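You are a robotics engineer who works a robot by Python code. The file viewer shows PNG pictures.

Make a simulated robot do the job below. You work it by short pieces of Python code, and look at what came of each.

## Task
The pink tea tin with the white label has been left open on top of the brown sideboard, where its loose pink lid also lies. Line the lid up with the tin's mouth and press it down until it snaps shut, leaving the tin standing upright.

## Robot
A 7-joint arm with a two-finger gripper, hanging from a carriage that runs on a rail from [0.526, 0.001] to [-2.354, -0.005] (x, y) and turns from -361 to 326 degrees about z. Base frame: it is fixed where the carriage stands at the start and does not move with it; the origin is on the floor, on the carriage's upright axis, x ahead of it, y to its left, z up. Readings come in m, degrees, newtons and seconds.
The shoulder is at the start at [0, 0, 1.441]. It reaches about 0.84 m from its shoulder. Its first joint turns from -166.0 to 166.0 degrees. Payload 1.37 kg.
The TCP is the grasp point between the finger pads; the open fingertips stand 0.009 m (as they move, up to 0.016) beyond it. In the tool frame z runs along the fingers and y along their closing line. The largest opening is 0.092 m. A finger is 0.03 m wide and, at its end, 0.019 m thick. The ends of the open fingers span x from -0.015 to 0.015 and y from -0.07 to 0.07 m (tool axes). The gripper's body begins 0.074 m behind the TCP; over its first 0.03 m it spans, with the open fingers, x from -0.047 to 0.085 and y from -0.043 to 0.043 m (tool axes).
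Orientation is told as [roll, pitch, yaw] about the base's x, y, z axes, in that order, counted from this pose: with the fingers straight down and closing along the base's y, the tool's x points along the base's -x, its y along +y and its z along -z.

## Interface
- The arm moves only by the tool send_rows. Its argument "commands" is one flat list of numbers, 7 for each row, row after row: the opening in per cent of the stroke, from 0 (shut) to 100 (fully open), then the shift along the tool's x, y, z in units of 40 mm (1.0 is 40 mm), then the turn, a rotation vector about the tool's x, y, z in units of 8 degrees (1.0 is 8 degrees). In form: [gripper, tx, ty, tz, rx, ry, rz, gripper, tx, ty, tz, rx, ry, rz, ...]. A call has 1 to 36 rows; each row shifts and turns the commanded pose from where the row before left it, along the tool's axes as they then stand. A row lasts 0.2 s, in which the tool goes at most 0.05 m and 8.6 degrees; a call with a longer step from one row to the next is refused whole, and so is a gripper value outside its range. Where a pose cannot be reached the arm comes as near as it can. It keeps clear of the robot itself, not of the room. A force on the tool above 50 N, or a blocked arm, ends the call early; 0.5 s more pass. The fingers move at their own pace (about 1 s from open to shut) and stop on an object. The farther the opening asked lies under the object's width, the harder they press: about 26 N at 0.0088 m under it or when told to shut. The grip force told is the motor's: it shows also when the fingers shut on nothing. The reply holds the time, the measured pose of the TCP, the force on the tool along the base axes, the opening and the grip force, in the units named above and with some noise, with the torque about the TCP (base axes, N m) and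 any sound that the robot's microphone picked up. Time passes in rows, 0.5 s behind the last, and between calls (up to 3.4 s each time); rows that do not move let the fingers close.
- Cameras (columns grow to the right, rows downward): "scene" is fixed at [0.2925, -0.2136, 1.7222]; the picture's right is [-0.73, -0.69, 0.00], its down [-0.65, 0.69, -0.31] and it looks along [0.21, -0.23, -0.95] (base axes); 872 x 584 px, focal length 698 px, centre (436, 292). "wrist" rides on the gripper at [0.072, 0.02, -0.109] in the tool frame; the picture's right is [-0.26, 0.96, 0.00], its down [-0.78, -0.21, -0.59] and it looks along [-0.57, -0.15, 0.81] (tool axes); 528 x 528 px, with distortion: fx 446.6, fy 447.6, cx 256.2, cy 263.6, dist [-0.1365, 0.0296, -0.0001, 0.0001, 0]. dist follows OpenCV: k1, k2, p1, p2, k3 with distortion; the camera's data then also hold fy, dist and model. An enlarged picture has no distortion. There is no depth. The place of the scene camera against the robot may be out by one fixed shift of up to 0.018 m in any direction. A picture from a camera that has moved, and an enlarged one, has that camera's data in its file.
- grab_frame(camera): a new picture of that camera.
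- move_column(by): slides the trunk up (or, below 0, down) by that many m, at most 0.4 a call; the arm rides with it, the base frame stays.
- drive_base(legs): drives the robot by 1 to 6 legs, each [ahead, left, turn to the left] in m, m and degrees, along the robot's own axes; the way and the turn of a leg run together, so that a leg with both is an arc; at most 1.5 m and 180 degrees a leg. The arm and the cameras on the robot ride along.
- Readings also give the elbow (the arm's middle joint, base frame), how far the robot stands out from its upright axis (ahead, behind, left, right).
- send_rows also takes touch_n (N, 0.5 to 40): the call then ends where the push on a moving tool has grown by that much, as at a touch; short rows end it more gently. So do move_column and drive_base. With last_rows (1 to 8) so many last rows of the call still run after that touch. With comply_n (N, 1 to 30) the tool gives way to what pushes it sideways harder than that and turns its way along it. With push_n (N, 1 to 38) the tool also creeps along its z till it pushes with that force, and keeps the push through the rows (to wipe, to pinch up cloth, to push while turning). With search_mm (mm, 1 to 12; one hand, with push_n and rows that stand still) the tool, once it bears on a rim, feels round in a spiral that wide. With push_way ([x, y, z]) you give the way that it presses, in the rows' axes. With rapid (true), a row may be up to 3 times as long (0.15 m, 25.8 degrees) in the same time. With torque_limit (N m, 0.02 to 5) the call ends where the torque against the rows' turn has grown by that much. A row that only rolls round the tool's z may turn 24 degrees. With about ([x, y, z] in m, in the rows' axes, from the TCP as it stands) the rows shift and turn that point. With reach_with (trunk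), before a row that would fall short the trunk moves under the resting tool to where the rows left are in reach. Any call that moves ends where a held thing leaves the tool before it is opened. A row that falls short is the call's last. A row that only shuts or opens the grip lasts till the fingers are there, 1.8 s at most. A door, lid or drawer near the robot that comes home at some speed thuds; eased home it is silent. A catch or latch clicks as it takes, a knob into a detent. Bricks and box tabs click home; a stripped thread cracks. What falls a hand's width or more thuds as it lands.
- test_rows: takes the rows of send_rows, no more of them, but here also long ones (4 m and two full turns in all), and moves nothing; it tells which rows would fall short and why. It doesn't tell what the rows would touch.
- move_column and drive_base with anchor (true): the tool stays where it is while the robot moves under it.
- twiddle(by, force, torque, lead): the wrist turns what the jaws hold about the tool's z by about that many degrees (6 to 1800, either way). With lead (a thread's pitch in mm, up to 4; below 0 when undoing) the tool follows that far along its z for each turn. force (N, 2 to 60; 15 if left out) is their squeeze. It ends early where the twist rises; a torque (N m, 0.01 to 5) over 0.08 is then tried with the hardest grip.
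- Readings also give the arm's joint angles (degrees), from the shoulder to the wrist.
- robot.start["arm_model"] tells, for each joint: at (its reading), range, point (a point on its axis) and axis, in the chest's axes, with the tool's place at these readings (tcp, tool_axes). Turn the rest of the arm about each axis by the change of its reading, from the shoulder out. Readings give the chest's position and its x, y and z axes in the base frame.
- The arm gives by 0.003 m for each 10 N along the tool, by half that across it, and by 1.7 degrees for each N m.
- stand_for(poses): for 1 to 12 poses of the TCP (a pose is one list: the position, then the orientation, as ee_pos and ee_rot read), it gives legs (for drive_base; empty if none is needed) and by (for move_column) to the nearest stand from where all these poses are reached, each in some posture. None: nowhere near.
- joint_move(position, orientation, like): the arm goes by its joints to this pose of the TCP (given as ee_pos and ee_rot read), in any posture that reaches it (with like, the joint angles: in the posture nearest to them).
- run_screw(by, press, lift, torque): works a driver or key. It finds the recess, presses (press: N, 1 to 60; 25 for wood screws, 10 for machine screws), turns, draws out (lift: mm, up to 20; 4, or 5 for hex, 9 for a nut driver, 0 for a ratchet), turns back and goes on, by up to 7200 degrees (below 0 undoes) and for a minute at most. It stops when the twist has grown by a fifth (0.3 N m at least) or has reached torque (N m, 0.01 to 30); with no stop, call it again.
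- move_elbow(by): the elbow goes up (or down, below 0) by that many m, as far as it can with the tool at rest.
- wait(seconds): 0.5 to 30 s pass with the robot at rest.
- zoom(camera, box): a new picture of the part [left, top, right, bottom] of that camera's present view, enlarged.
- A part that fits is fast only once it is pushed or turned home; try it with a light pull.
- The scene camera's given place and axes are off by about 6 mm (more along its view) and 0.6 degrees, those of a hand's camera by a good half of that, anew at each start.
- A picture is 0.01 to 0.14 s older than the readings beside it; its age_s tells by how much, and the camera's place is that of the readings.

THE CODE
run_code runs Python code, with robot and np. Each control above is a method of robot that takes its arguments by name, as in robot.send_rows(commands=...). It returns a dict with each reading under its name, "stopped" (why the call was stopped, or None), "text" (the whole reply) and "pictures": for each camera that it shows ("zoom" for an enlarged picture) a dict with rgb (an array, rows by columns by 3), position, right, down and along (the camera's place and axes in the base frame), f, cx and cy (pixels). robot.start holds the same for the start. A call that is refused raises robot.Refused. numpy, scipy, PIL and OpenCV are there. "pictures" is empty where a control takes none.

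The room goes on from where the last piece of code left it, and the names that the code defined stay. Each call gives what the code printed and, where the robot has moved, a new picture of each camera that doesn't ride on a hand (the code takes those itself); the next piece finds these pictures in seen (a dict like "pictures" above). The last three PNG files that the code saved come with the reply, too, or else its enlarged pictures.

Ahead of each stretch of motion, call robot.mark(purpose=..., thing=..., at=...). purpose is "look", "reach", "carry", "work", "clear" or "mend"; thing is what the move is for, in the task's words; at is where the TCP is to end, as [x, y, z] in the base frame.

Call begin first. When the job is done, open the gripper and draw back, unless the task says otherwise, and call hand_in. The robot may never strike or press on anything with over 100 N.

Request:
begin()

```text
The code runs in /workdir/runs/start0.
clock: 0.0
ee_pos: [0.1926, -0.386, 1.1942]
ee_rot: [0.0, 0.0, 0.0]
ft_force: [0.5, -0.1, -0.4]
torque: [0.04, -0.02, -0.03]
gripper_width: 0.0918
gripper_force: 0.1
joint angles: [55.6, -2.0, 93.7, 23.5, 0.0, -115.2, -55.6]
elbow: [0.084, -0.1275, 1.3247]
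trunk travel left (down, up): [-0.48, 0.18]
robot x, y, heading: [-0.0013, -0.0004, 0.1]
stands out: [0.322, 0.094, 0.094, 0.458]
chest position: [-0.0003, 0.0004, 1.4406]
chest axes: [[1.0, 0.0, 0.0], [0.0, 1.0, 0.0], [0.0, 0.0, 1.0]]
at 0 s; pictures: scene
```

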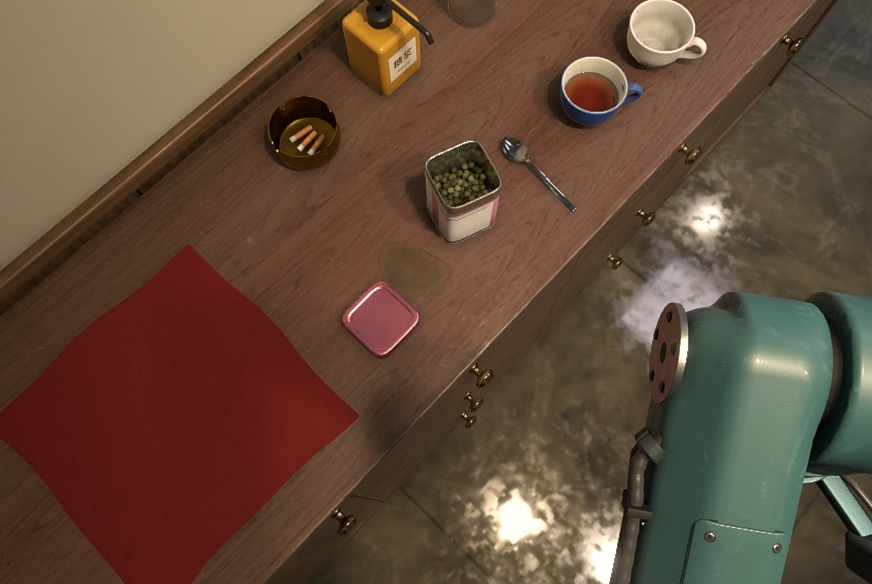

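```python
import json
from PIL import Image
print({k:v for k,v in robot.start.items() if k not in('pictures',)})
sc=robot.start['pictures']['scene']
print({k:v for k,v in sc.items() if k!='rgb'})
z1=robot.zoom(camera='scene',box=[320,260,440,380])['pictures']['zoom']
z2=robot.zoom(camera='scene',box=[400,130,520,250])['pictures']['zoom']
w=robot.grab_frame(camera='wrist')['pictures']['wrist']
for n,p in(('z1',z1),('z2',z2),('w',w)):
    print(n,p['rgb'].shape,{k:v for k,v in p.items() if k!='rgb'})
    Image.fromarray(p['rgb']).save(n+'.png')
```

```text
{'stopped': None, 'text': 'clock: 0.0\nee_pos: [0.1926, -0.386, 1.1942]\nee_rot: [0.0, 0.0, 0.0]\nft_force: [0.5, -0.1, -0.4]\ntorque: [0.04, -0.02, -0.03]\ngripper_width: 0.0918\ngripper_force: 0.1\njoint angles: [55.6, -2.0, 93.7, 23.5, 0.0, -115.2, -55.6]\nelbow: [0.084, -0.1275, 1.3247]\ntrunk travel left (down, up): [-0.48, 0.18]\nrobot x, y, heading: [-0.0013, -0.0004, 0.1]\nstands out: [0.322, 0.094, 0.094, 0.458]\nchest position: [-0.0003, 0.0004, 1.4406]\nchest axes: [[1.0, 0.0, 0.0], [0.0, 1.0, 0.0], [0.0, 0.0, 1.0]]', 'clock': 0.0, 'ee_pos': [0.1926, -0.386, 1.1942], 'ee_rot': [0.0, 0.0, 0.0], 'ft_force': [0.5, -0.1, -0.4], 'torque': [0.04, -0.02, -0.03], 'gripper_width': 0.0918, 'gripper_force': 0.1, 'joint angles': [55.6, -2.0, 93.7, 23.5, 0.0, -115.2, -55.6], 'elbow': [0.084, -0.1275, 1.3247], 'trunk travel left (down, up)': [-0.48, 0.18], 'robot x, y, heading': [-0.0013, -0.0004, 0.1], 'stands out': [0.322, 0.094, 0.094, 0.458], 'chest position': [-0.0003, 0.0004, 1.4406], 'chest axes': [[1.0, 0.0, 0.0], [0.0, 1.0, 0.0], [0.0, 0.0, 1.0]], 'arm_model': {'at': [55.56, -2.0, 93.69, 23.48, 0.0, -115.16, -55.55], 'range': [[-164.0, 164.0], [-66.0, 124.0], [-26.0, 95.0], [2.0, 147.0], [-164.0, 164.0], [-115.0,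 115.0], [-172.0, 172.0]], 'point': [[0.0, 0.0, 0.0983], [0.0, 0.0, 0.0], [-0.0031, 0.0045, -0.1558], [0.0845, -0.1232, -0.1161], [0.1406, -0.205, -0.1082], [0.1922, -0.387, -0.024], [0.1922, -0.387, -0.094]], 'axis': [[0.0, 0.0, -1.0], [-0.8247, -0.5656, 0.0], [-0.8247, -0.5656, 0.0], [-0.8247, -0.5656, 0.0], [0.5119, -0.7464, 0.4252], [-0.8247, -0.5656, 0.0], [0.0, 0.0, -1.0]], 'slides': [False, False, False, False, False, False, False], 'tcp': [0.1922, -0.387, -0.247], 'tool_axes': [[-1.0, 0.0001, 0.0], [0.0001, 1.0, 0.0], [0.0, 0.0, -1.0]]}}
{'position': array([ 0.2925, -0.2136,  1.7222]), 'right': array([-0.7252, -0.6886,  0.    ]), 'down': array([-0.6544,  0.6892, -0.3112]), 'along': array([ 0.2143, -0.2257, -0.9503]), 'f': 697.7, 'cx': 436.0, 'cy': 292.0, 'age_s': 0.058}
z1 (584, 872, 3) {'position': array([ 0.2925, -0.2136,  1.7222]), 'right': array([-0.7252, -0.6886,  0.    ]), 'down': array([-0.6544,  0.6892, -0.3112]), 'along': array([ 0.2143, -0.2257, -0.9503]), 'f': 3395.3, 'cx': 708.5, 'cy': 155.7, 'age_s': 0.058}
z2 (584, 872, 3) {'position': array([ 0.2925, -0.2136,  1.7222]), 'right': array([-0.7252, -0.6886,  0.    ]), 'down': array([-0.6544,  0.6892, -0.3112]), 'along': array([ 0.2143, -0.2257, -0.9503]), 'f': 3395.3, 'cx': 319.2, 'cy': 788.4, 'age_s': 0.058}
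w (528, 528, 3) {'position': array([ 0.1192, -0.3678,  1.3026]), 'right': array([2.62e-01, 9.65e-01, 2.00e-04]), 'down': array([ 0.7788, -0.2114,  0.5906]), 'along': array([ 0.57  , -0.1547, -0.807 ]), 'f': 446.6, 'cx': 256.2, 'cy': 263.6, 'fy': 447.6, 'dist': array([-1.365e-01,  2.960e-02, -1.000e-04,  1.000e-04,  0.000e+00]), 'model': 'radial', 'age_s': 0.028}
at 0 s; pictures: z1.png, z2.png, w.png
```

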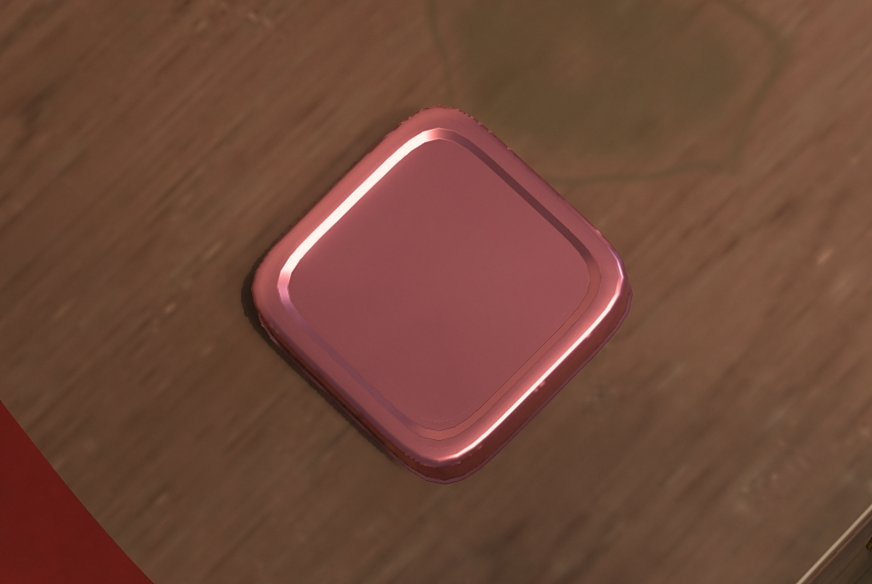

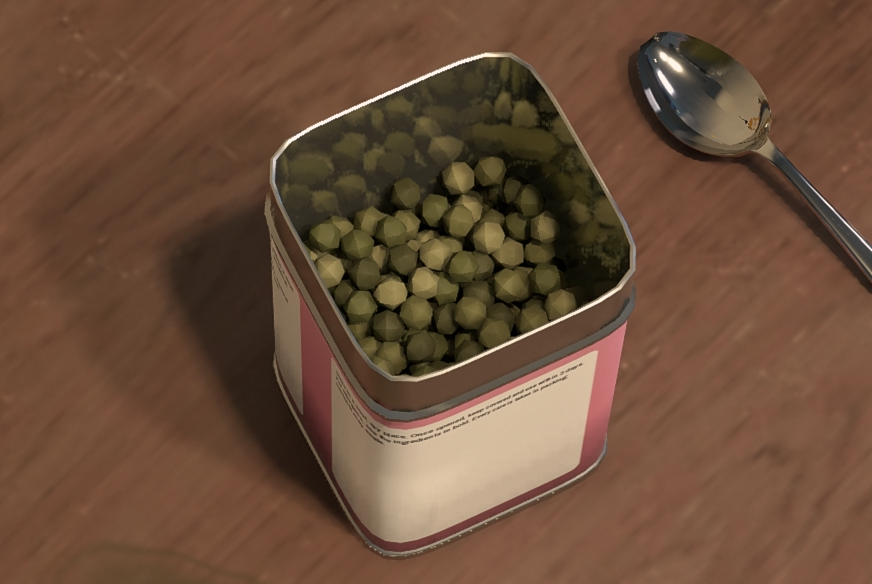

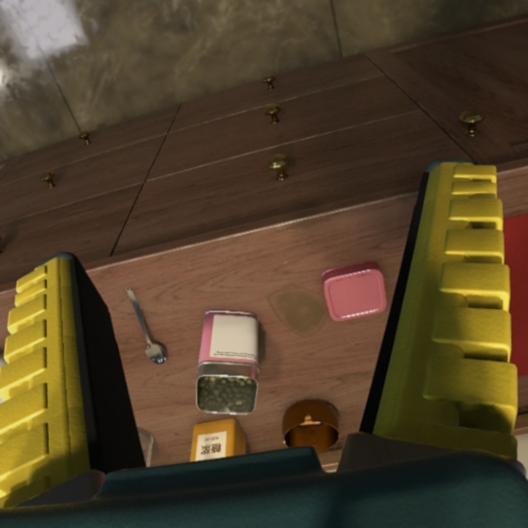

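```python
w1=robot.zoom(camera='wrist',box=[305,245,405,345])['pictures']['zoom']
w2=robot.zoom(camera='wrist',box=[165,300,290,425])['pictures']['zoom']
for n,p in(('w1',w1),('w2',w2)):
    print(n,p['rgb'].shape,{k:v for k,v in p.items() if k!='rgb'})
    Image.fromarray(p['rgb']).resize((1056,1056),Image.LANCZOS).save(n+'.png')
```

```text
w1 (528, 528, 3) {'position': array([ 0.1192, -0.3678,  1.3026]), 'right': array([2.62e-01, 9.65e-01, 2.00e-04]), 'down': array([ 0.7788, -0.2114,  0.5906]), 'along': array([ 0.57  , -0.1547, -0.807 ]), 'f': 2292.6, 'cx': -251.2, 'cy': 99.5, 'age_s': 0.028}
w2 (528, 528, 3) {'position': array([ 0.1192, -0.3678,  1.3026]), 'right': array([2.62e-01, 9.65e-01, 2.00e-04]), 'down': array([ 0.7788, -0.2114,  0.5906]), 'along': array([ 0.57  , -0.1547, -0.807 ]), 'f': 1834.7, 'cx': 385.0, 'cy': -149.7, 'age_s': 0.028}
at 0 s; pictures: w1.png, w2.png
```

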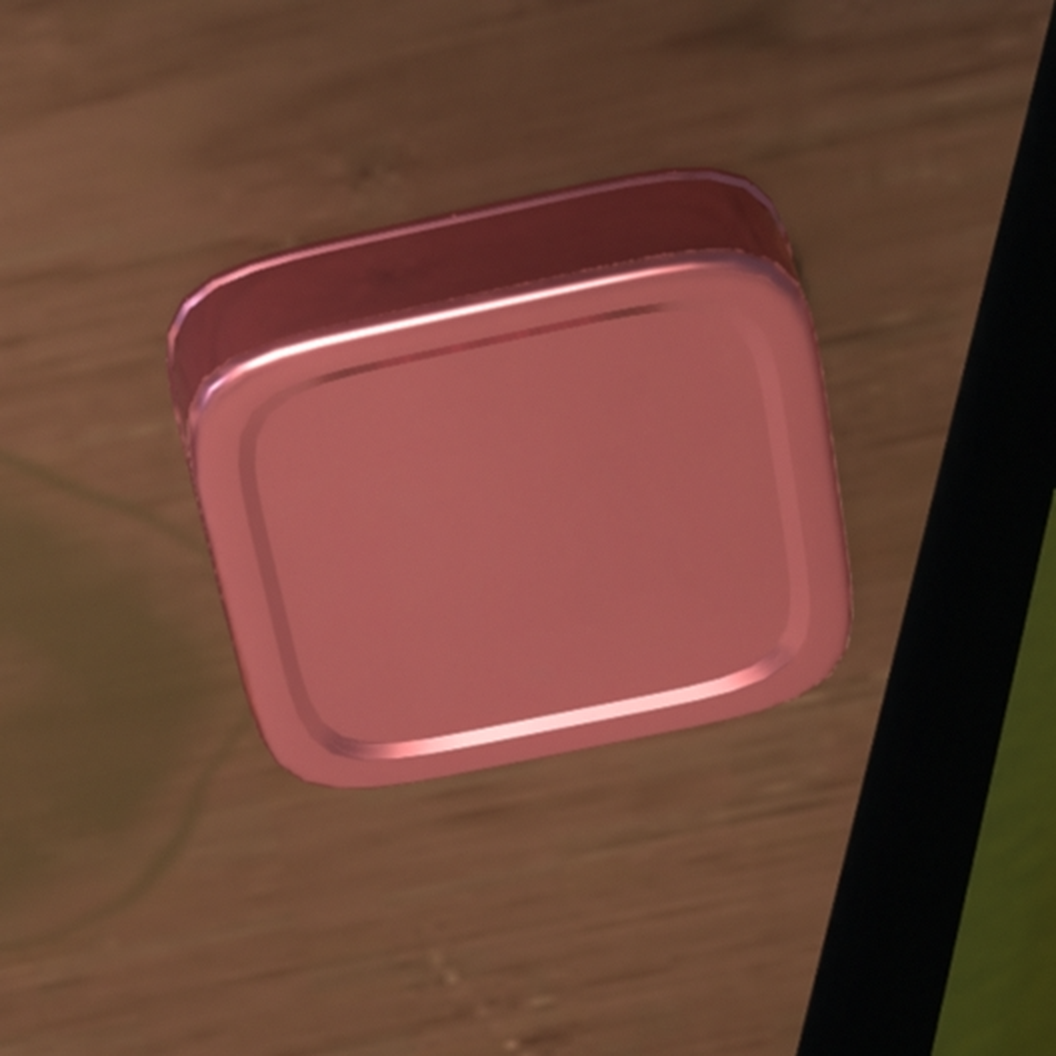

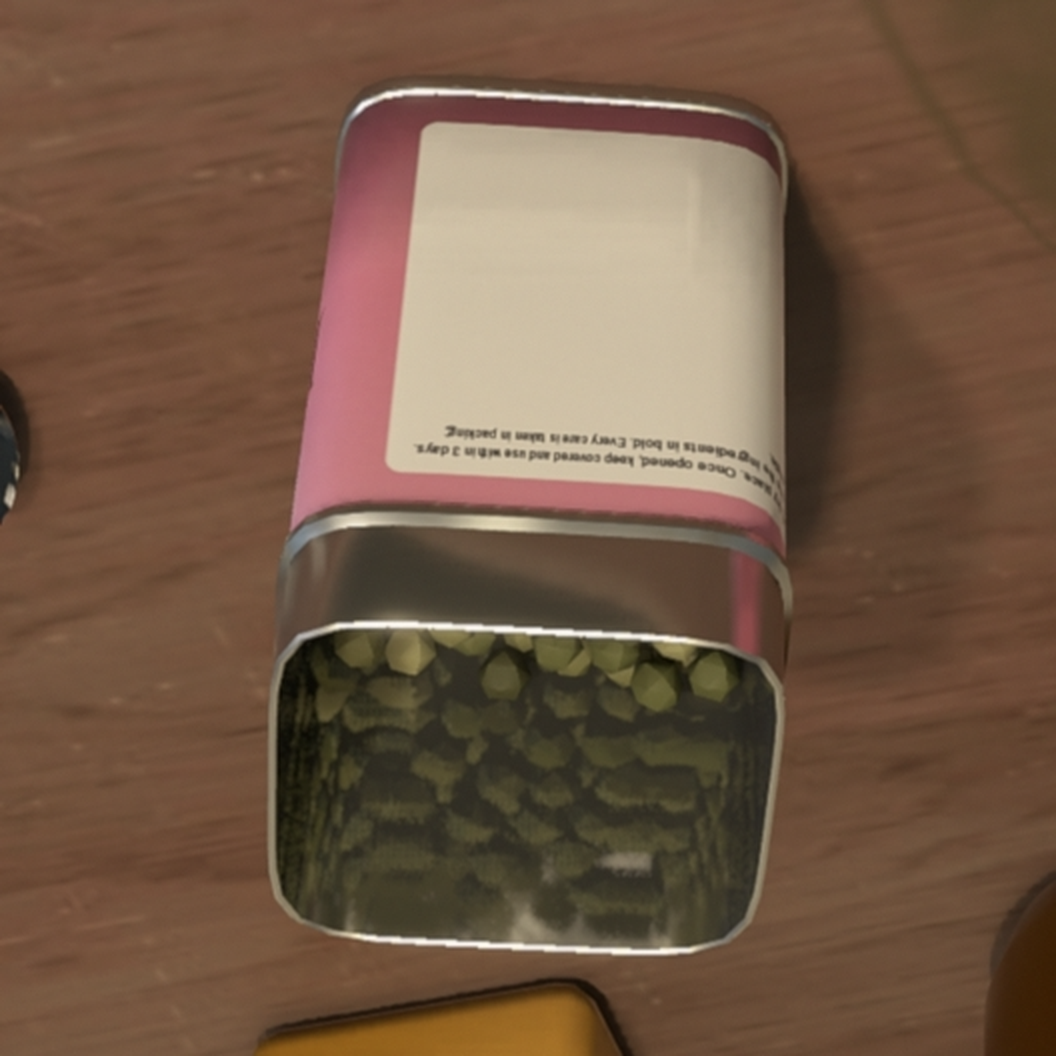

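```python
import cv2
from scipy.optimize import least_squares
from scipy.spatial.transform import Rotation as Rot
def ray(p,u,v):
    d=p['along']+p['right']*(u-p['cx'])/p['f']+p['down']*(v-p['cy'])/p.get('fy',p['f'])
    return np.array(p['position']),d/np.linalg.norm(d)
def tri(*rs):
    A=0;b=0
    for o,d in rs:
        M=np.eye(3)-np.outer(d,d);A=A+M;b=b+M@o
    x=np.linalg.solve(A,b)
    return x,[np.linalg.norm(np.cross(x-o,d)) for o,d in rs]
def onz(p,u,v,z):
    o,d=ray(p,u,v);return o+d*(z-o[2])/d[2]
def proj(p,X):
    X=np.atleast_2d(X)-p['position']
    z=X@p['along'];x=X@p['right']/z;y=X@p['down']/z
    if 'dist' in p:
        k1,k2,p1,p2,k3=p['dist'];r2=x*x+y*y;s=1+k1*r2+k2*r2*r2
        x,y=x*s+2*p1*x*y+p2*(r2+2*x*x),y*s+p1*(r2+2*y*y)+2*p2*x*y
    return np.c_[p['cx']+p['f']*x,p['cy']+p.get('fy',p['f'])*y]
print(tri(ray(z1,438,285),ray(w1,261,260)))
print(tri(ray(z2,453,216),ray(w2,263,393.5)))
# spoon tip
def und(p,u,v):
    K=np.array([[p['f'],0,p['cx']],[0,p['fy'],p['cy']],[0,0,1]])
    q=cv2.undistortPoints(np.array([[[u,v]]],float),K,p['dist'],P=K)[0,0];return q
print(tri(ray(sc,574,209),ray(w,*und(w,129,290))))
def ortho(p,c,z,half=0.06,n=600):
    xs=np.linspace(-half,half,n)
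    X,Y=np.meshgrid(c[0]+xs,c[1]-xs)
    uv=proj(p,np.c_[X.ravel(),Y.ravel(),np.full(X.size,z)]).astype(np.float32)
    return cv2.remap(p['rgb'],uv[:,0].reshape(n,n),uv[:,1].reshape(n,n),cv2.INTER_CUBIC)
L=tri(ray(z1,438,285),ray(w1,261,260))[0];T=tri(ray(z2,453,216),ray(w2,263,393.5))[0]
Image.fromarray(np.vstack([np.hstack([ortho(z1,L,L[2]),ortho(w1,L,L[2])]),np.hstack([ortho(z2,T,T[2]),ortho(w2,T,T[2])])])).save('o.png')
```

```text
(array([ 0.51328439, -0.34207814,  0.86140568]), [np.float64(0.0009211833294236561), np.float64(0.0009211833294237216)])
(array([ 0.54306219, -0.52298404,  0.96150062]), [np.float64(0.003032017357258407), np.float64(0.00303201735725859)])
(array([ 0.43421611, -0.63124027,  0.85394485]), [np.float64(0.0039733659450892226), np.float64(0.0039733659450893145)])
at 0 s; pictures: o.png
```

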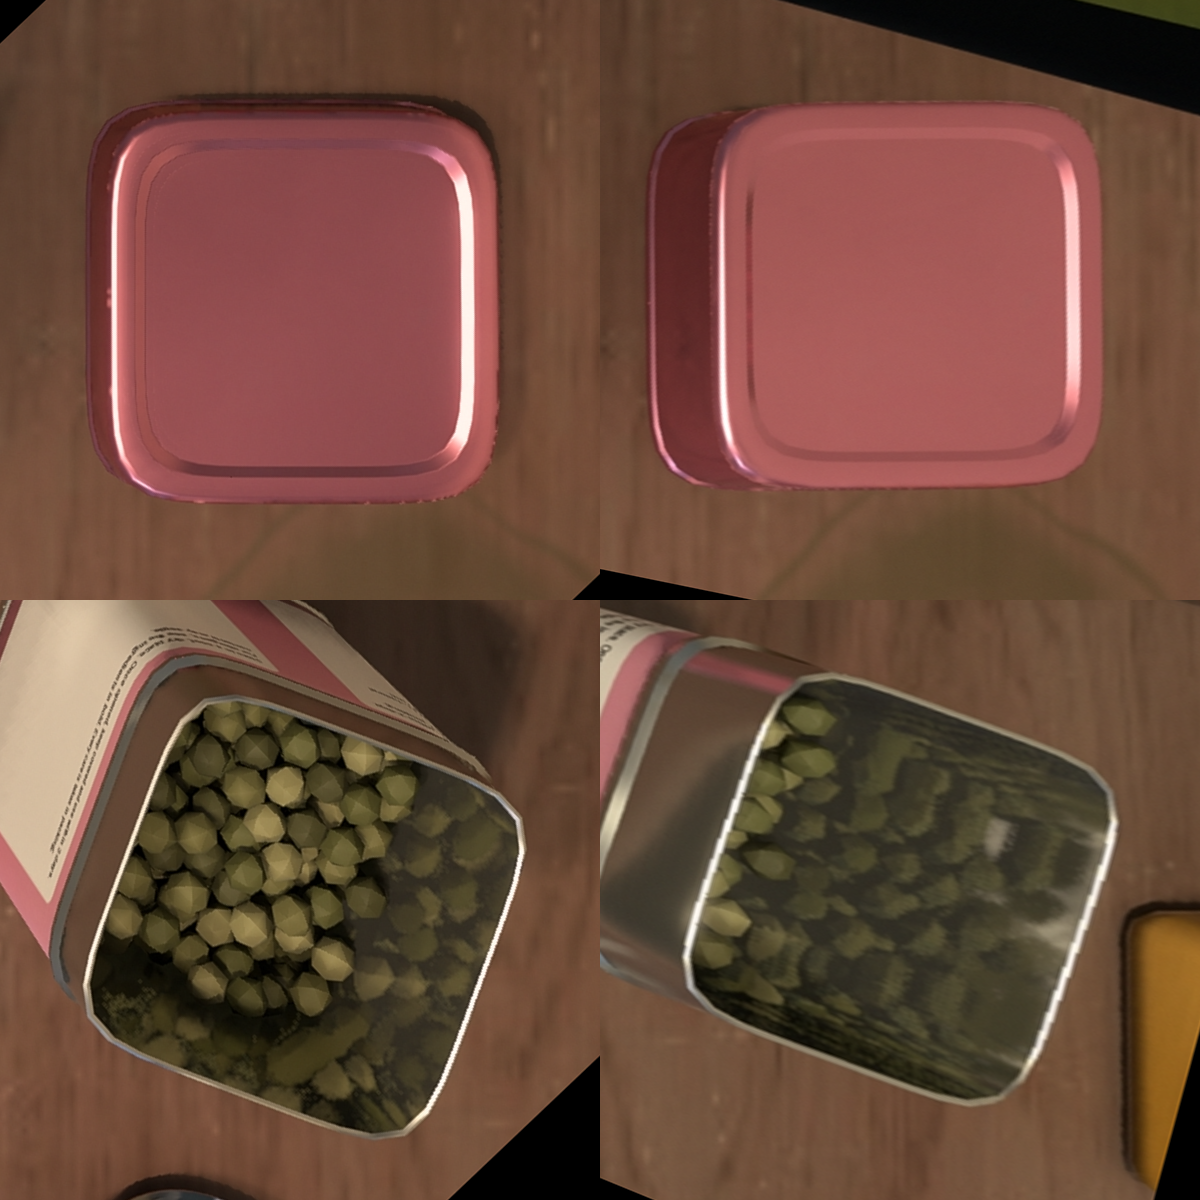

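```python
poses=[[0.515,-0.342,0.85,0,0,0],[0.515,-0.342,1.02,0,0,0],[0.548,-0.525,1.02,0,0,-20],[0.548,-0.525,0.94,0,0,-20]]
print(robot.stand_for(poses=poses)['text'])
am=robot.start['arm_model']
def fk(q):
    Tm=np.eye(4)
    for a,p,ax,qq in zip(am['at'],am['point'],am['axis'],q):
        R=Rot.from_rotvec(np.array(ax)/np.linalg.norm(ax)*np.radians(qq-a)).as_matrix()
        M=np.eye(4);M[:3,:3]=R;M[:3,3]=np.array(p)-R@p
        Tm=Tm@M
    return Tm[:3,:3]@am['tcp']+Tm[:3,3],Tm[:3,:3]@np.array(am['tool_axes']).T
R0=np.diag([-1.,1,-1])
def Rof(rpy): return Rot.from_euler('xyz',rpy,degrees=True).as_matrix()@R0
P=np.array(am['point']);print(np.linalg.norm(np.diff(P,axis=0),axis=1),np.linalg.norm(P[5]-P[3]))
Image.fromarray(ortho(sc,[0.55,-0.45],0.845,0.4,900)).save('o.png')
```

```text
legs: [[0.5226, 0.001, 0.0]]
by: -0.1
[0.0983     0.1558958  0.15986601 0.09950307 0.20706569 0.07      ] 0.29945306810917804
at 0 s; pictures: scene, o.png
```

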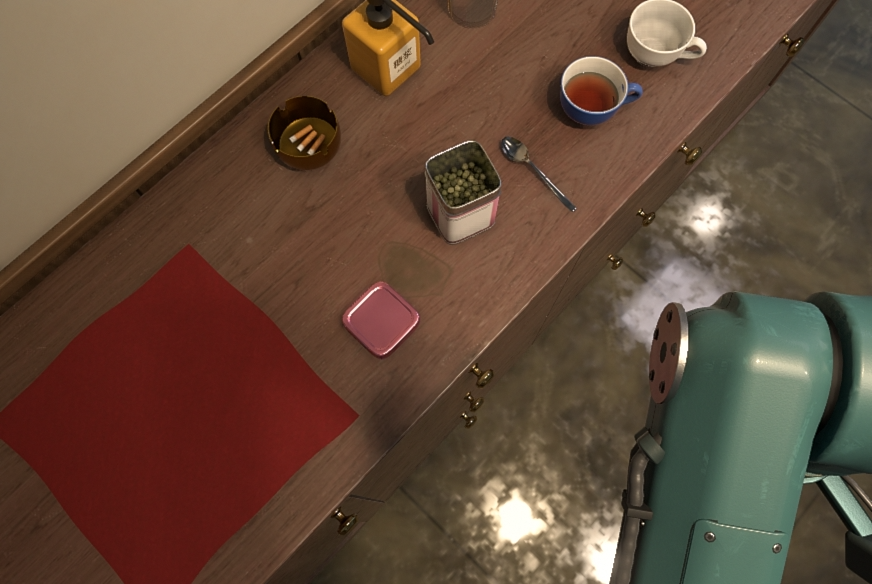

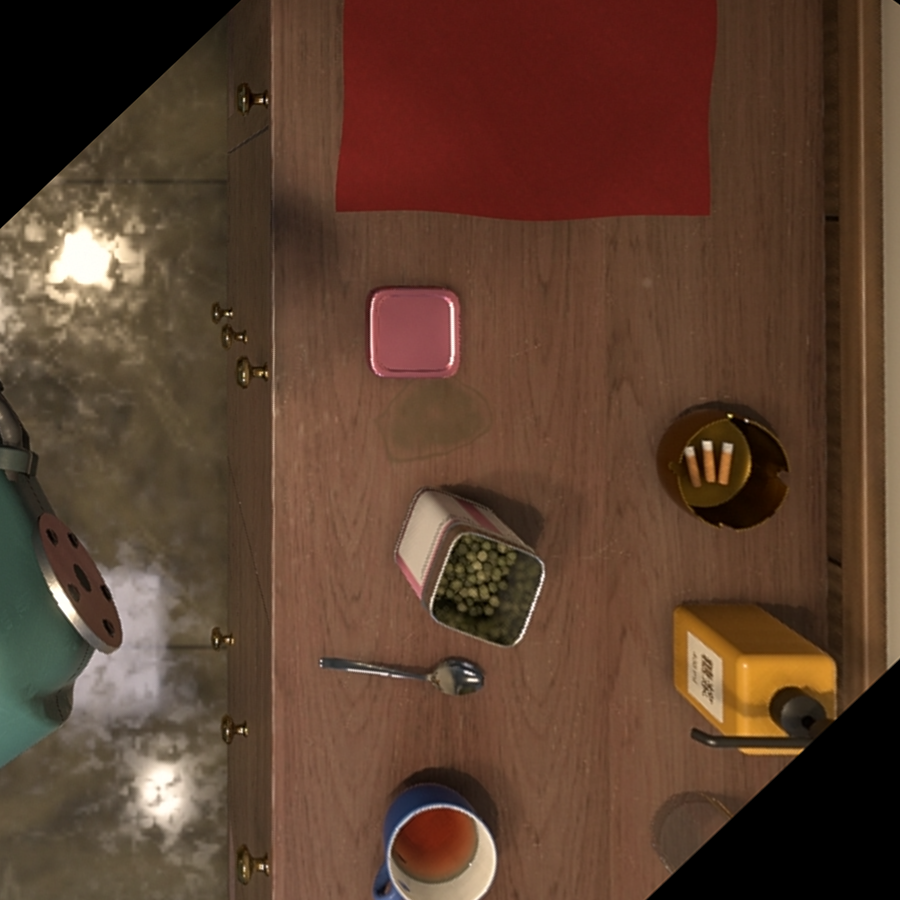

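```python
rg=np.array(am['range'])
def ik(p,rpy,chest,q0):
    Rt=Rof(rpy)
    def f(q):
        x,R=fk(q)
        return np.r_[(x+chest-p)*1000,Rot.from_matrix(R@Rt.T).as_rotvec()*300,(q-q0)*0.003]
    s=least_squares(f,np.clip(q0,rg[:,0]+.1,rg[:,1]-.1),bounds=(rg[:,0],rg[:,1]))
    return s.x,np.linalg.norm(s.fun[:6])
for bx,dz in((0.33,-0.16),(0.33,-0.2),(0.36,-0.18)):
    q=np.array(am['at']);print(bx,dz)
    for ps in [[0.515,-0.342,0.90,0,0,0],[0.515,-0.342,0.85,0,0,0],[0.52,-0.40,1.0,0,0,-5],[0.548,-0.525,1.02,0,0,-20],[0.548,-0.525,0.94,0,0,-20],[0.548,-0.525,1.08,0,0,-20]]:
        q,e=ik(np.array(ps[:3]),ps[3:],np.array([bx,0,1.4406+dz]),q);print('  ',ps,q.round(0),round(e,2))
```

```text
0.33 -0.16
   [0.515, -0.342, 0.9, 0, 0, 0] [ 53. -25.  92.  32.   0. -99. -53.] 0.0
   [0.515, -0.342, 0.85, 0, 0, 0] [ 53. -24.  86.  30.   0. -92. -53.] 0.0
   [0.52, -0.4, 1.0, 0, 0, -5] [  57.   -1.   88.   24.   -0. -111.  -52.] 0.0
   [0.548, -0.525, 1.02, 0, 0, -20] [  61.   49.   42.   11.   -0. -102.  -41.] 0.0
   [0.548, -0.525, 0.94, 0, 0, -20] [ 61.  47.  35.  11.   0. -93. -41.] 0.0
   [0.548, -0.525, 1.08, 0, 0, -20] [  61.   55.   43.   10.   -0. -108.  -41.] 0.0
0.33 -0.2
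   [0.515, -0.342, 0.9, 0, 0, 0] [  53.  -25.   95.   35.    0. -105.  -53.] 0.0
   [0.515, -0.342, 0.85, 0, 0, 0] [ 53. -25.  90.  33.   0. -98. -53.] 0.0
   [0.52, -0.4, 1.0, 0, 0, -5] [  57.    3.   92.   21.   -0. -115.  -52.] 0.0
   [0.548, -0.525, 1.02, 0, 0, -20] [  61.   53.   43.   10.   -0. -106.  -41.] 0.0
   [0.548, -0.525, 0.94, 0, 0, -20] [ 61.  47.  40.  10.   0. -97. -41.] 0.0
   [0.548, -0.525, 1.08, 0, 0, -20] [  61.   61.   42.    8.   -0. -111.  -41.] 0.0
0.36 -0.18
   [0.515, -0.342, 0.9, 0, 0, 0] [  56.  -30.   95.   38.    0. -103.  -56.] 0.0
   [0.515, -0.342, 0.85, 0, 0, 0] [ 56. -29.  89.  36.   0. -96. -56.] 0.0
   [0.52, -0.4, 1.0, 0, 0, -5] [  60.   -4.   91.   27.   -0. -115.  -55.] 0.0
   [0.548, -0.525, 1.02, 0, 0, -20] [  64.   46.   48.   13.   -0. -106.  -44.] 0.0
   [0.548, -0.525, 0.94, 0, 0, -20] [ 64.  41.  43.  13.   0. -97. -44.] 0.0
   [0.548, -0.525, 1.08, 0, 0, -20] [  64.   52.   48.   11.   -0. -112.  -44.] 0.0
at 0 s; pictures: none, as the robot has not moved
```

```python
robot.mark(purpose='reach',thing='pink lid',at=[0.515,-0.342,0.855])
r=robot.drive_base(legs=[[0.32,0,0]]);print(r['text'])
wb=robot.grab_frame(camera='wrist')['pictures']['wrist']
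def zoomat(cam,p,X,half):
    u,v=proj(p,X)[0]
    H,W=p['rgb'].shape[:2]
    box=[max(0,u-half),max(0,v-half),min(W,u+half),min(H,v+half)]
    return robot.zoom(camera=cam,box=[int(b) for b in box])['pictures']['zoom']
def sv(p,n,s=2):
    im=Image.fromarray(p['rgb'] if isinstance(p,dict) else p);im.resize((int(im.width*s),int(im.height*s)),Image.LANCZOS).save(n+'.png')
b1=zoomat('wrist',wb,L,70);b2=zoomat('wrist',wb,T,85)
sv(wb,'w',1);sv(b1,'b1');sv(b2,'b2')
```

```text
clock: 2.2
ee_pos: [0.5116, -0.3874, 1.1944]
ee_rot: [0.0, 0.0, -0.1]
ft_force: [-0.4, -0.6, 0.3]
torque: [0.02, 0.02, 0.0]
gripper_width: 0.0918
gripper_force: 0.0
joint angles: [55.5, -2.0, 93.7, 23.5, 0.0, -115.2, -55.6]
elbow: [0.4049, -0.1228, 1.3217]
trunk travel left (down, up): [-0.48, 0.18]
robot x, y, heading: [0.32, 0.002, -0.1]
stands out: [0.322, 0.094, 0.094, 0.458]
chest position: [0.32, 0.0014, 1.441]
chest axes: [[1.0, -0.0016, 0.0], [0.0016, 1.0, 0.0], [0.0, 0.0, 1.0]]
at 2 s; pictures: scene, w.png, b1.png, b2.png
```

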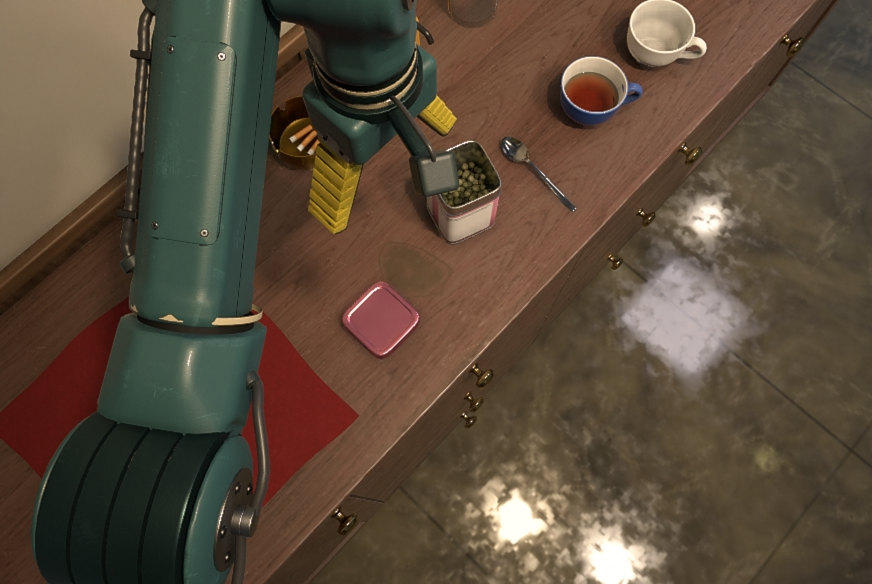

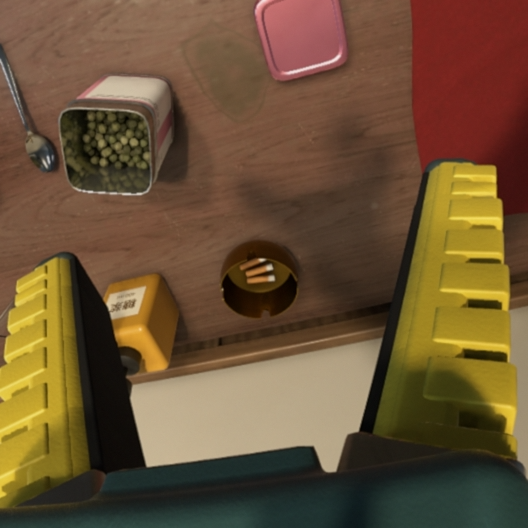

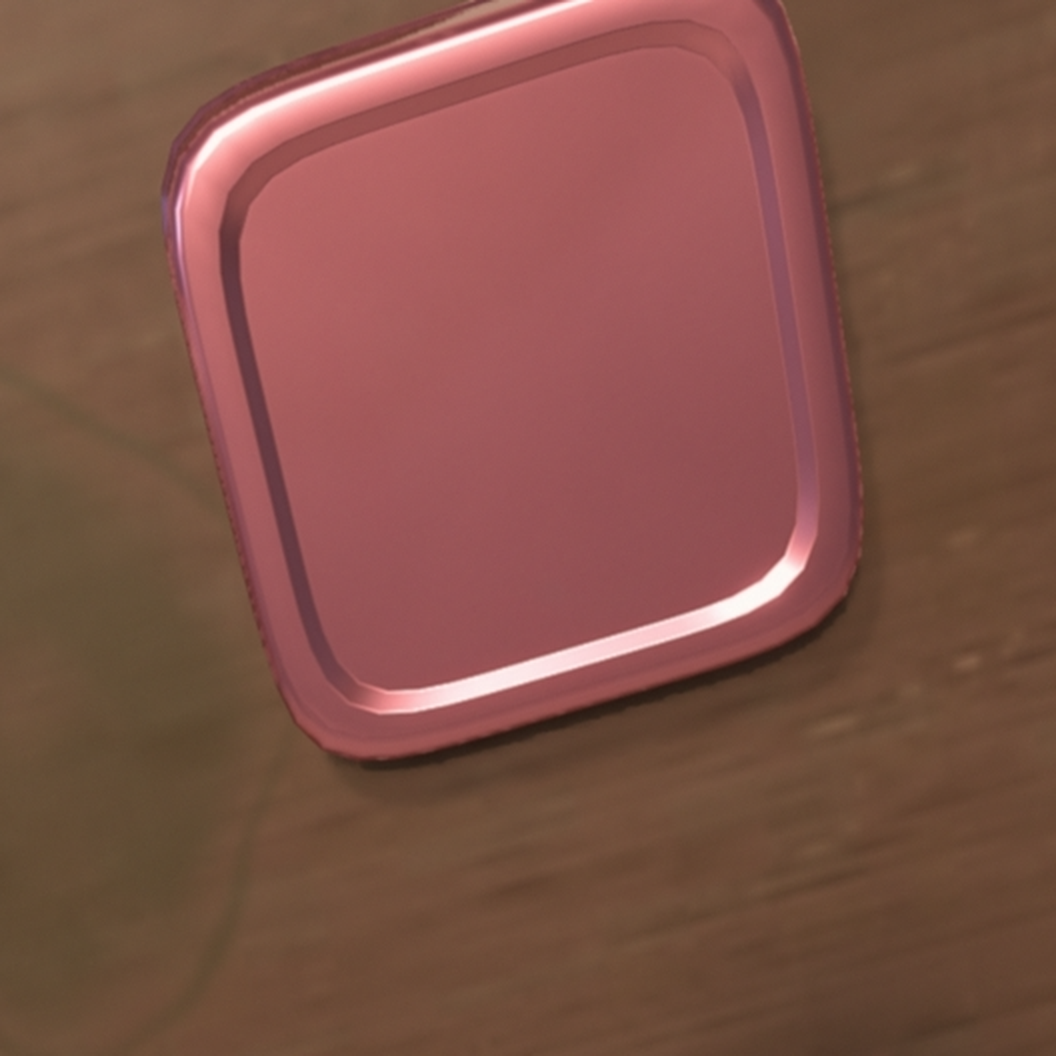

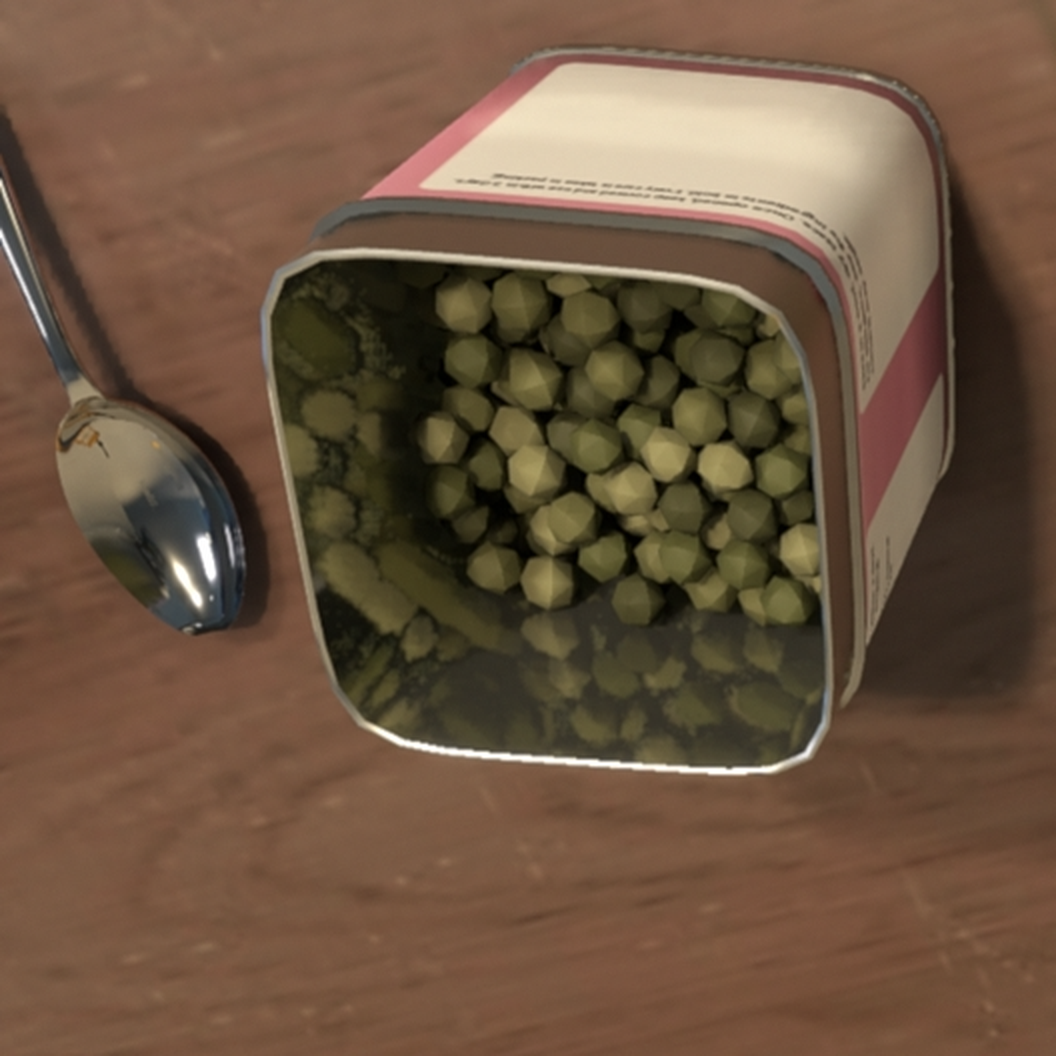

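```python
from scipy.ndimage import map_coordinates,gaussian_filter1d
def R2(a): a=np.radians(a);return np.array([[np.cos(a),-np.sin(a),0],[np.sin(a),np.cos(a),0],[0,0,1]])
def orth(p,c,yaw,half=0.05,n=500,grid=None):
    xs=np.linspace(-half,half,n)
    X,Y=np.meshgrid(xs,-xs)
    Pw=np.c_[X.ravel(),Y.ravel(),np.zeros(X.size)]@R2(yaw).T+c
    uv=proj(p,Pw).astype(np.float32)
    im=cv2.remap(p['rgb'],uv[:,0].reshape(n,n),uv[:,1].reshape(n,n),cv2.INTER_CUBIC).copy()
    for g in grid or []:
        for s in(-1,1):
            k=int(round((s*g+half)/(2*half)*(n-1)))
            im[k,::4]=(0,255,255);im[::4,k]=(0,255,255)
    return im
def rimpts(p,c,yaw,h,sides=range(4),span=(-0.021,0.021),win=0.003):
    g=p['rgb'].astype(float).min(2);out=[]
    for k in sides:
        Rk=R2(yaw+90*k)
        for t in np.linspace(*span,15):
            s=np.linspace(-win,win,121)
            prof=0
            for dt in(-.001,-.0005,0,.0005,.001):
                uv=proj(p,np.c_[h+s,0*s+t+dt,0*s]@Rk.T+c)
                prof=prof+map_coordinates(g,[uv[:,1],uv[:,0]],order=1)/5
            i=np.argmax(gaussian_filter1d(prof,4))
            d=gaussian_filter1d(prof,2,order=1)
            a=max(i-25,0);i0=a+np.argmax(d[a:i+1]);i1=i+np.argmin(d[i:i+25])
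            sm=(s[i0]+s[i1])/2
            out.append((k,*proj(p,np.array([h+sm,t,0])@Rk.T+c)[0],s[i1]-s[i0]))
    return np.array(out)
T2,e=tri(ray(w2,263,393.5),ray(b2,560/2,525/2));print(T2,e)
L2,e=tri(ray(w1,261,261),ray(b1,528/2,392/2));print(L2,e)
views=[(w2,rimpts(w2,T2,-19,0.0375)),(b2,rimpts(b2,T2,-19,0.0375))]
def rres(x,views):
    c=x[:3];out=[]
    for p,pts in views:
        for k,u,v,_ in pts:
            out.append(((onz(p,u,v,c[2])-c)@R2(x[3]+90*k))[0]-x[4+int(k)%2])
    return np.array(out)*1000
s=least_squares(rres,np.r_[T2,-19,.0375,.0375],args=(views,),loss='soft_l1',f_scale=.2,x_scale=[.001]*3+[1,.001,.001]);print(s.x,s.fun.reshape(-1,15).round(1),[np.median(v[1][:,3]) for v in views])
T2=s.x[:3];Ty=s.x[3]
Image.fromarray(np.vstack([np.hstack([orth(p,L2,0.5,grid=[.04,.032]) for p in(w1,b1)]),np.hstack([orth(p,T2,Ty,grid=[s.x[4]]) for p in(w2,b2)])])).save('o.png')
```

```text
[ 0.53807889 -0.51863601  0.96462174] [np.float64(0.0003251803858551359), np.float64(0.00032518038585513387)]
[ 0.50998882 -0.34149176  0.86494689] [np.float64(2.1447471213421095e-06), np.float64(2.144747121258129e-06)]
[  0.53815359  -0.51903491   0.96544727 -19.85939513   0.03621331
   0.03614922] [[ 0.1  0.3  0.2  0.4  0.3  0.4  0.4  0.4  0.2  0.4  0.2  0.4  0.2  0.2
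  -0. ]
 [-0.2 -0.1  0.   0.   0.   0.1  0.1  0.1  0.1  0.   0.1  0.1  0.  -0.1
  -0.4]
 [ 0.1  0.2  0.3  0.3  0.4  0.3  0.2  0.2  0.3  0.2  0.2  0.2  0.2  0.
  -0.1]
 [-0.2 -0.1  0.   0.1  0.1  0.1  0.1  0.1  0.2  0.2  0.2  0.2  0.1  0.1
   0.1]
 [-0.4 -0.3 -0.3 -0.2 -0.2 -0.2 -0.2 -0.2 -0.2 -0.1 -0.2 -0.2 -0.2 -0.3
  -0.6]
 [-0.1 -0.1 -0.  -0.1 -0.1  0.2  0.2  0.3 -0.   0.  -0.  -0.   0.  -0.
  -0.4]
 [-0.3 -0.3 -0.2 -0.2 -0.1 -0.1 -0.1 -0.1 -0.1 -0.1 -0.1 -0.1 -0.1 -0.2
  -0.4]
 [-0.4 -0.3 -0.2 -0.1  0.2 -0.1 -0.1 -0.1 -0.1 -0.1 -0.  -0.  -0.1 -0.2
  -0.5]] [np.float64(0.00115), np.float64(0.0011)]
at 2 s; pictures: o.png
```

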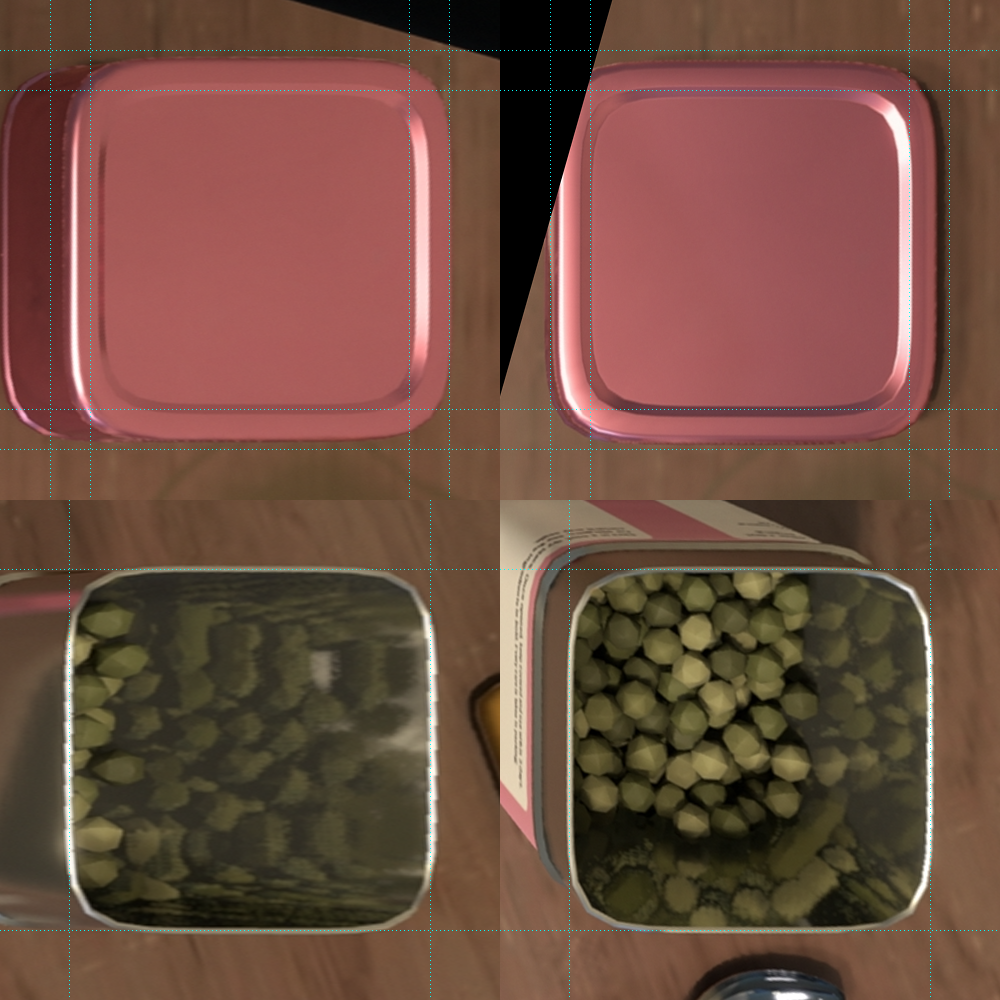

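```python
r=robot.move_column(by=-0.16);print(r['text'])
wc=robot.grab_frame(camera='wrist')['pictures']['wrist']
L2=np.array([0.5094,-0.3416,0.8675])
c1=zoomat('wrist',wc,L2,90)
sv(wc,'w',1);sv(c1,'c1')
Image.fromarray(np.hstack([orth(p,L2,0.5,grid=[.038,.032]) for p in(w1,b1,c1)])).save('o.png')
```

```text
clock: 4.8
ee_pos: [0.5124, -0.3867, 1.0342]
ee_rot: [-0.1, 0.0, -0.1]
ft_force: [-0.3, 0.4, 0.6]
torque: [-0.02, 0.01, 0.02]
gripper_width: 0.0918
gripper_force: 0.1
joint angles: [55.6, -2.1, 93.0, 24.4, 0.0, -115.2, -55.6]
elbow: [0.4047, -0.1227, 1.1647]
trunk travel left (down, up): [-0.32, 0.34]
robot x, y, heading: [0.3205, 0.0019, -0.1]
stands out: [0.322, 0.094, 0.094, 0.458]
chest position: [0.32, 0.0007, 1.2833]
chest axes: [[1.0, -0.0016, 0.0], [0.0016, 1.0, 0.0], [0.0, 0.0, 1.0]]
at 5 s; pictures: scene, w.png, c1.png, o.png
```

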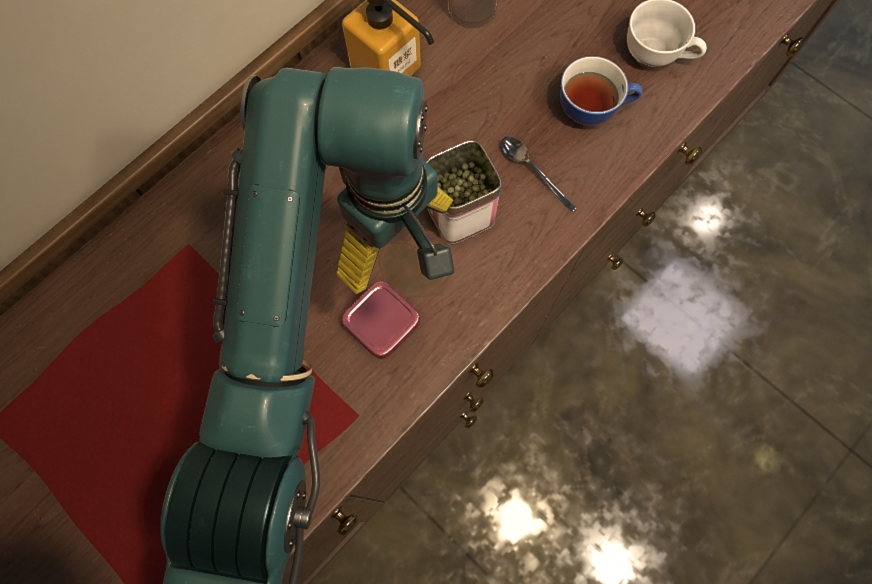

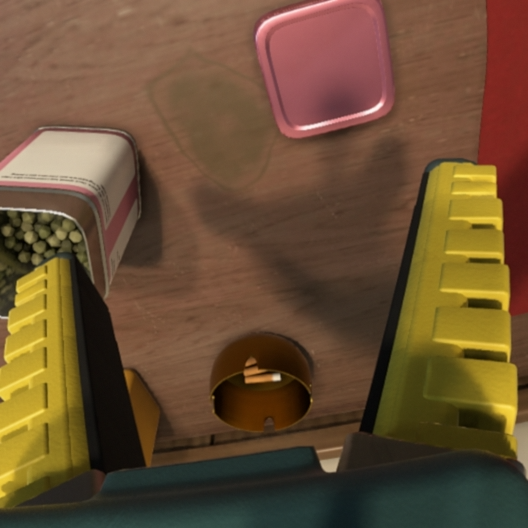

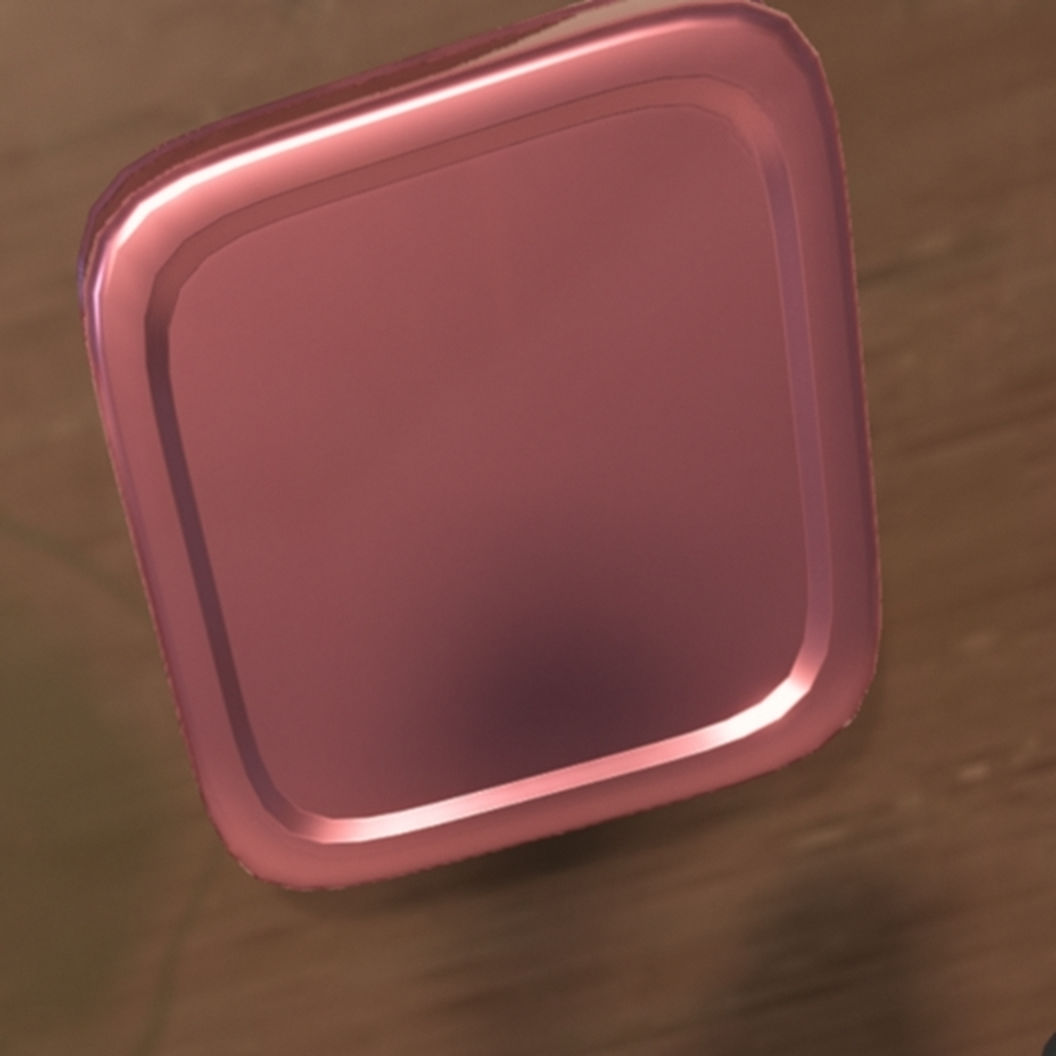

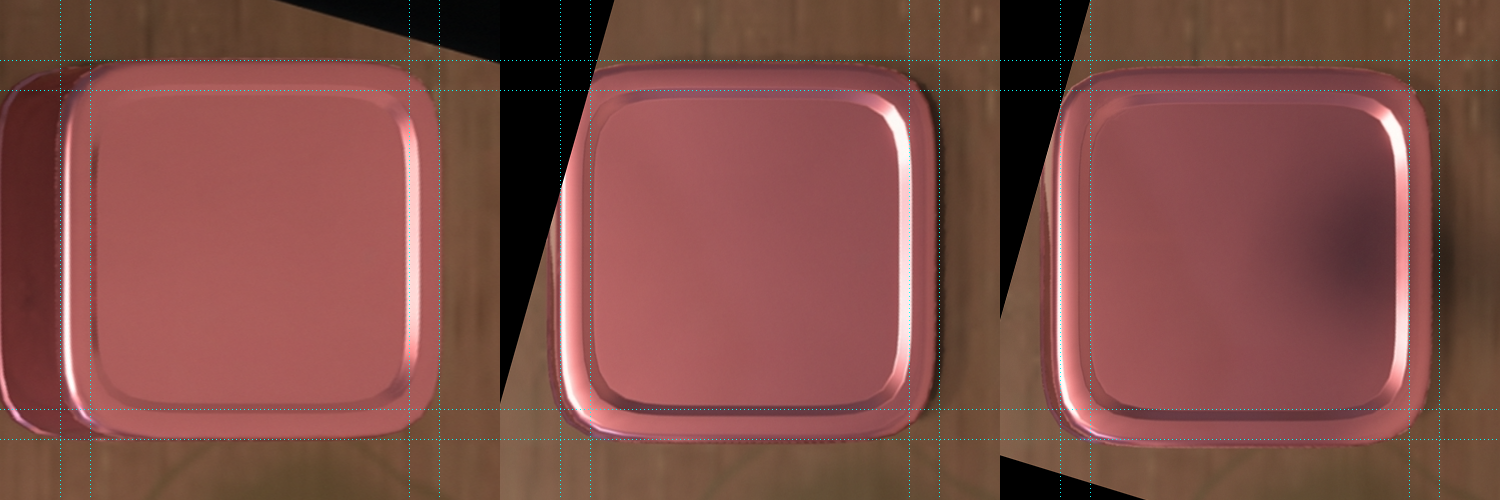

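```python
def rows_from(poses,p0,R0_,grip):
    out=[];p=np.array(p0,float);R=R0_
    for i,(pp,RR) in enumerate(poses):
        g=grip[i] if hasattr(grip,'__len__') else grip
        out+= [float(g),*(R.T@(pp-p)/0.04),*(np.degrees(Rot.from_matrix(R.T@RR).as_rotvec())/8)]
        p=np.array(pp,float);R=RR
    return [float(x) for x in out]
def ease(t): return t*t*(3-2*t)
def bez(pts,t):
    pts=[np.array(p,float) for p in pts]
    while len(pts)>1: pts=[a*(1-t)+b*t for a,b in zip(pts,pts[1:])]
    return pts[0]
def path(p0,e0,ctrl,e1,n,grip):
    poses=[]
    for i in range(1,n+1):
        t=ease(i/n);poses.append((bez([p0]+ctrl,t),Rof(np.array(e0)*(1-t)+np.array(e1)*t)))
    return rows_from(poses,p0,Rof(e0),grip)
cm=path(r['ee_pos'],r['ee_rot'],[[0.508,-0.343,0.98],[0.508,-0.343,0.897]],[0,0,0.7],7,100)
t=robot.test_rows(commands=cm);print(t['text'])
```

```text
every row is in reach
at 5 s; pictures: scene
```

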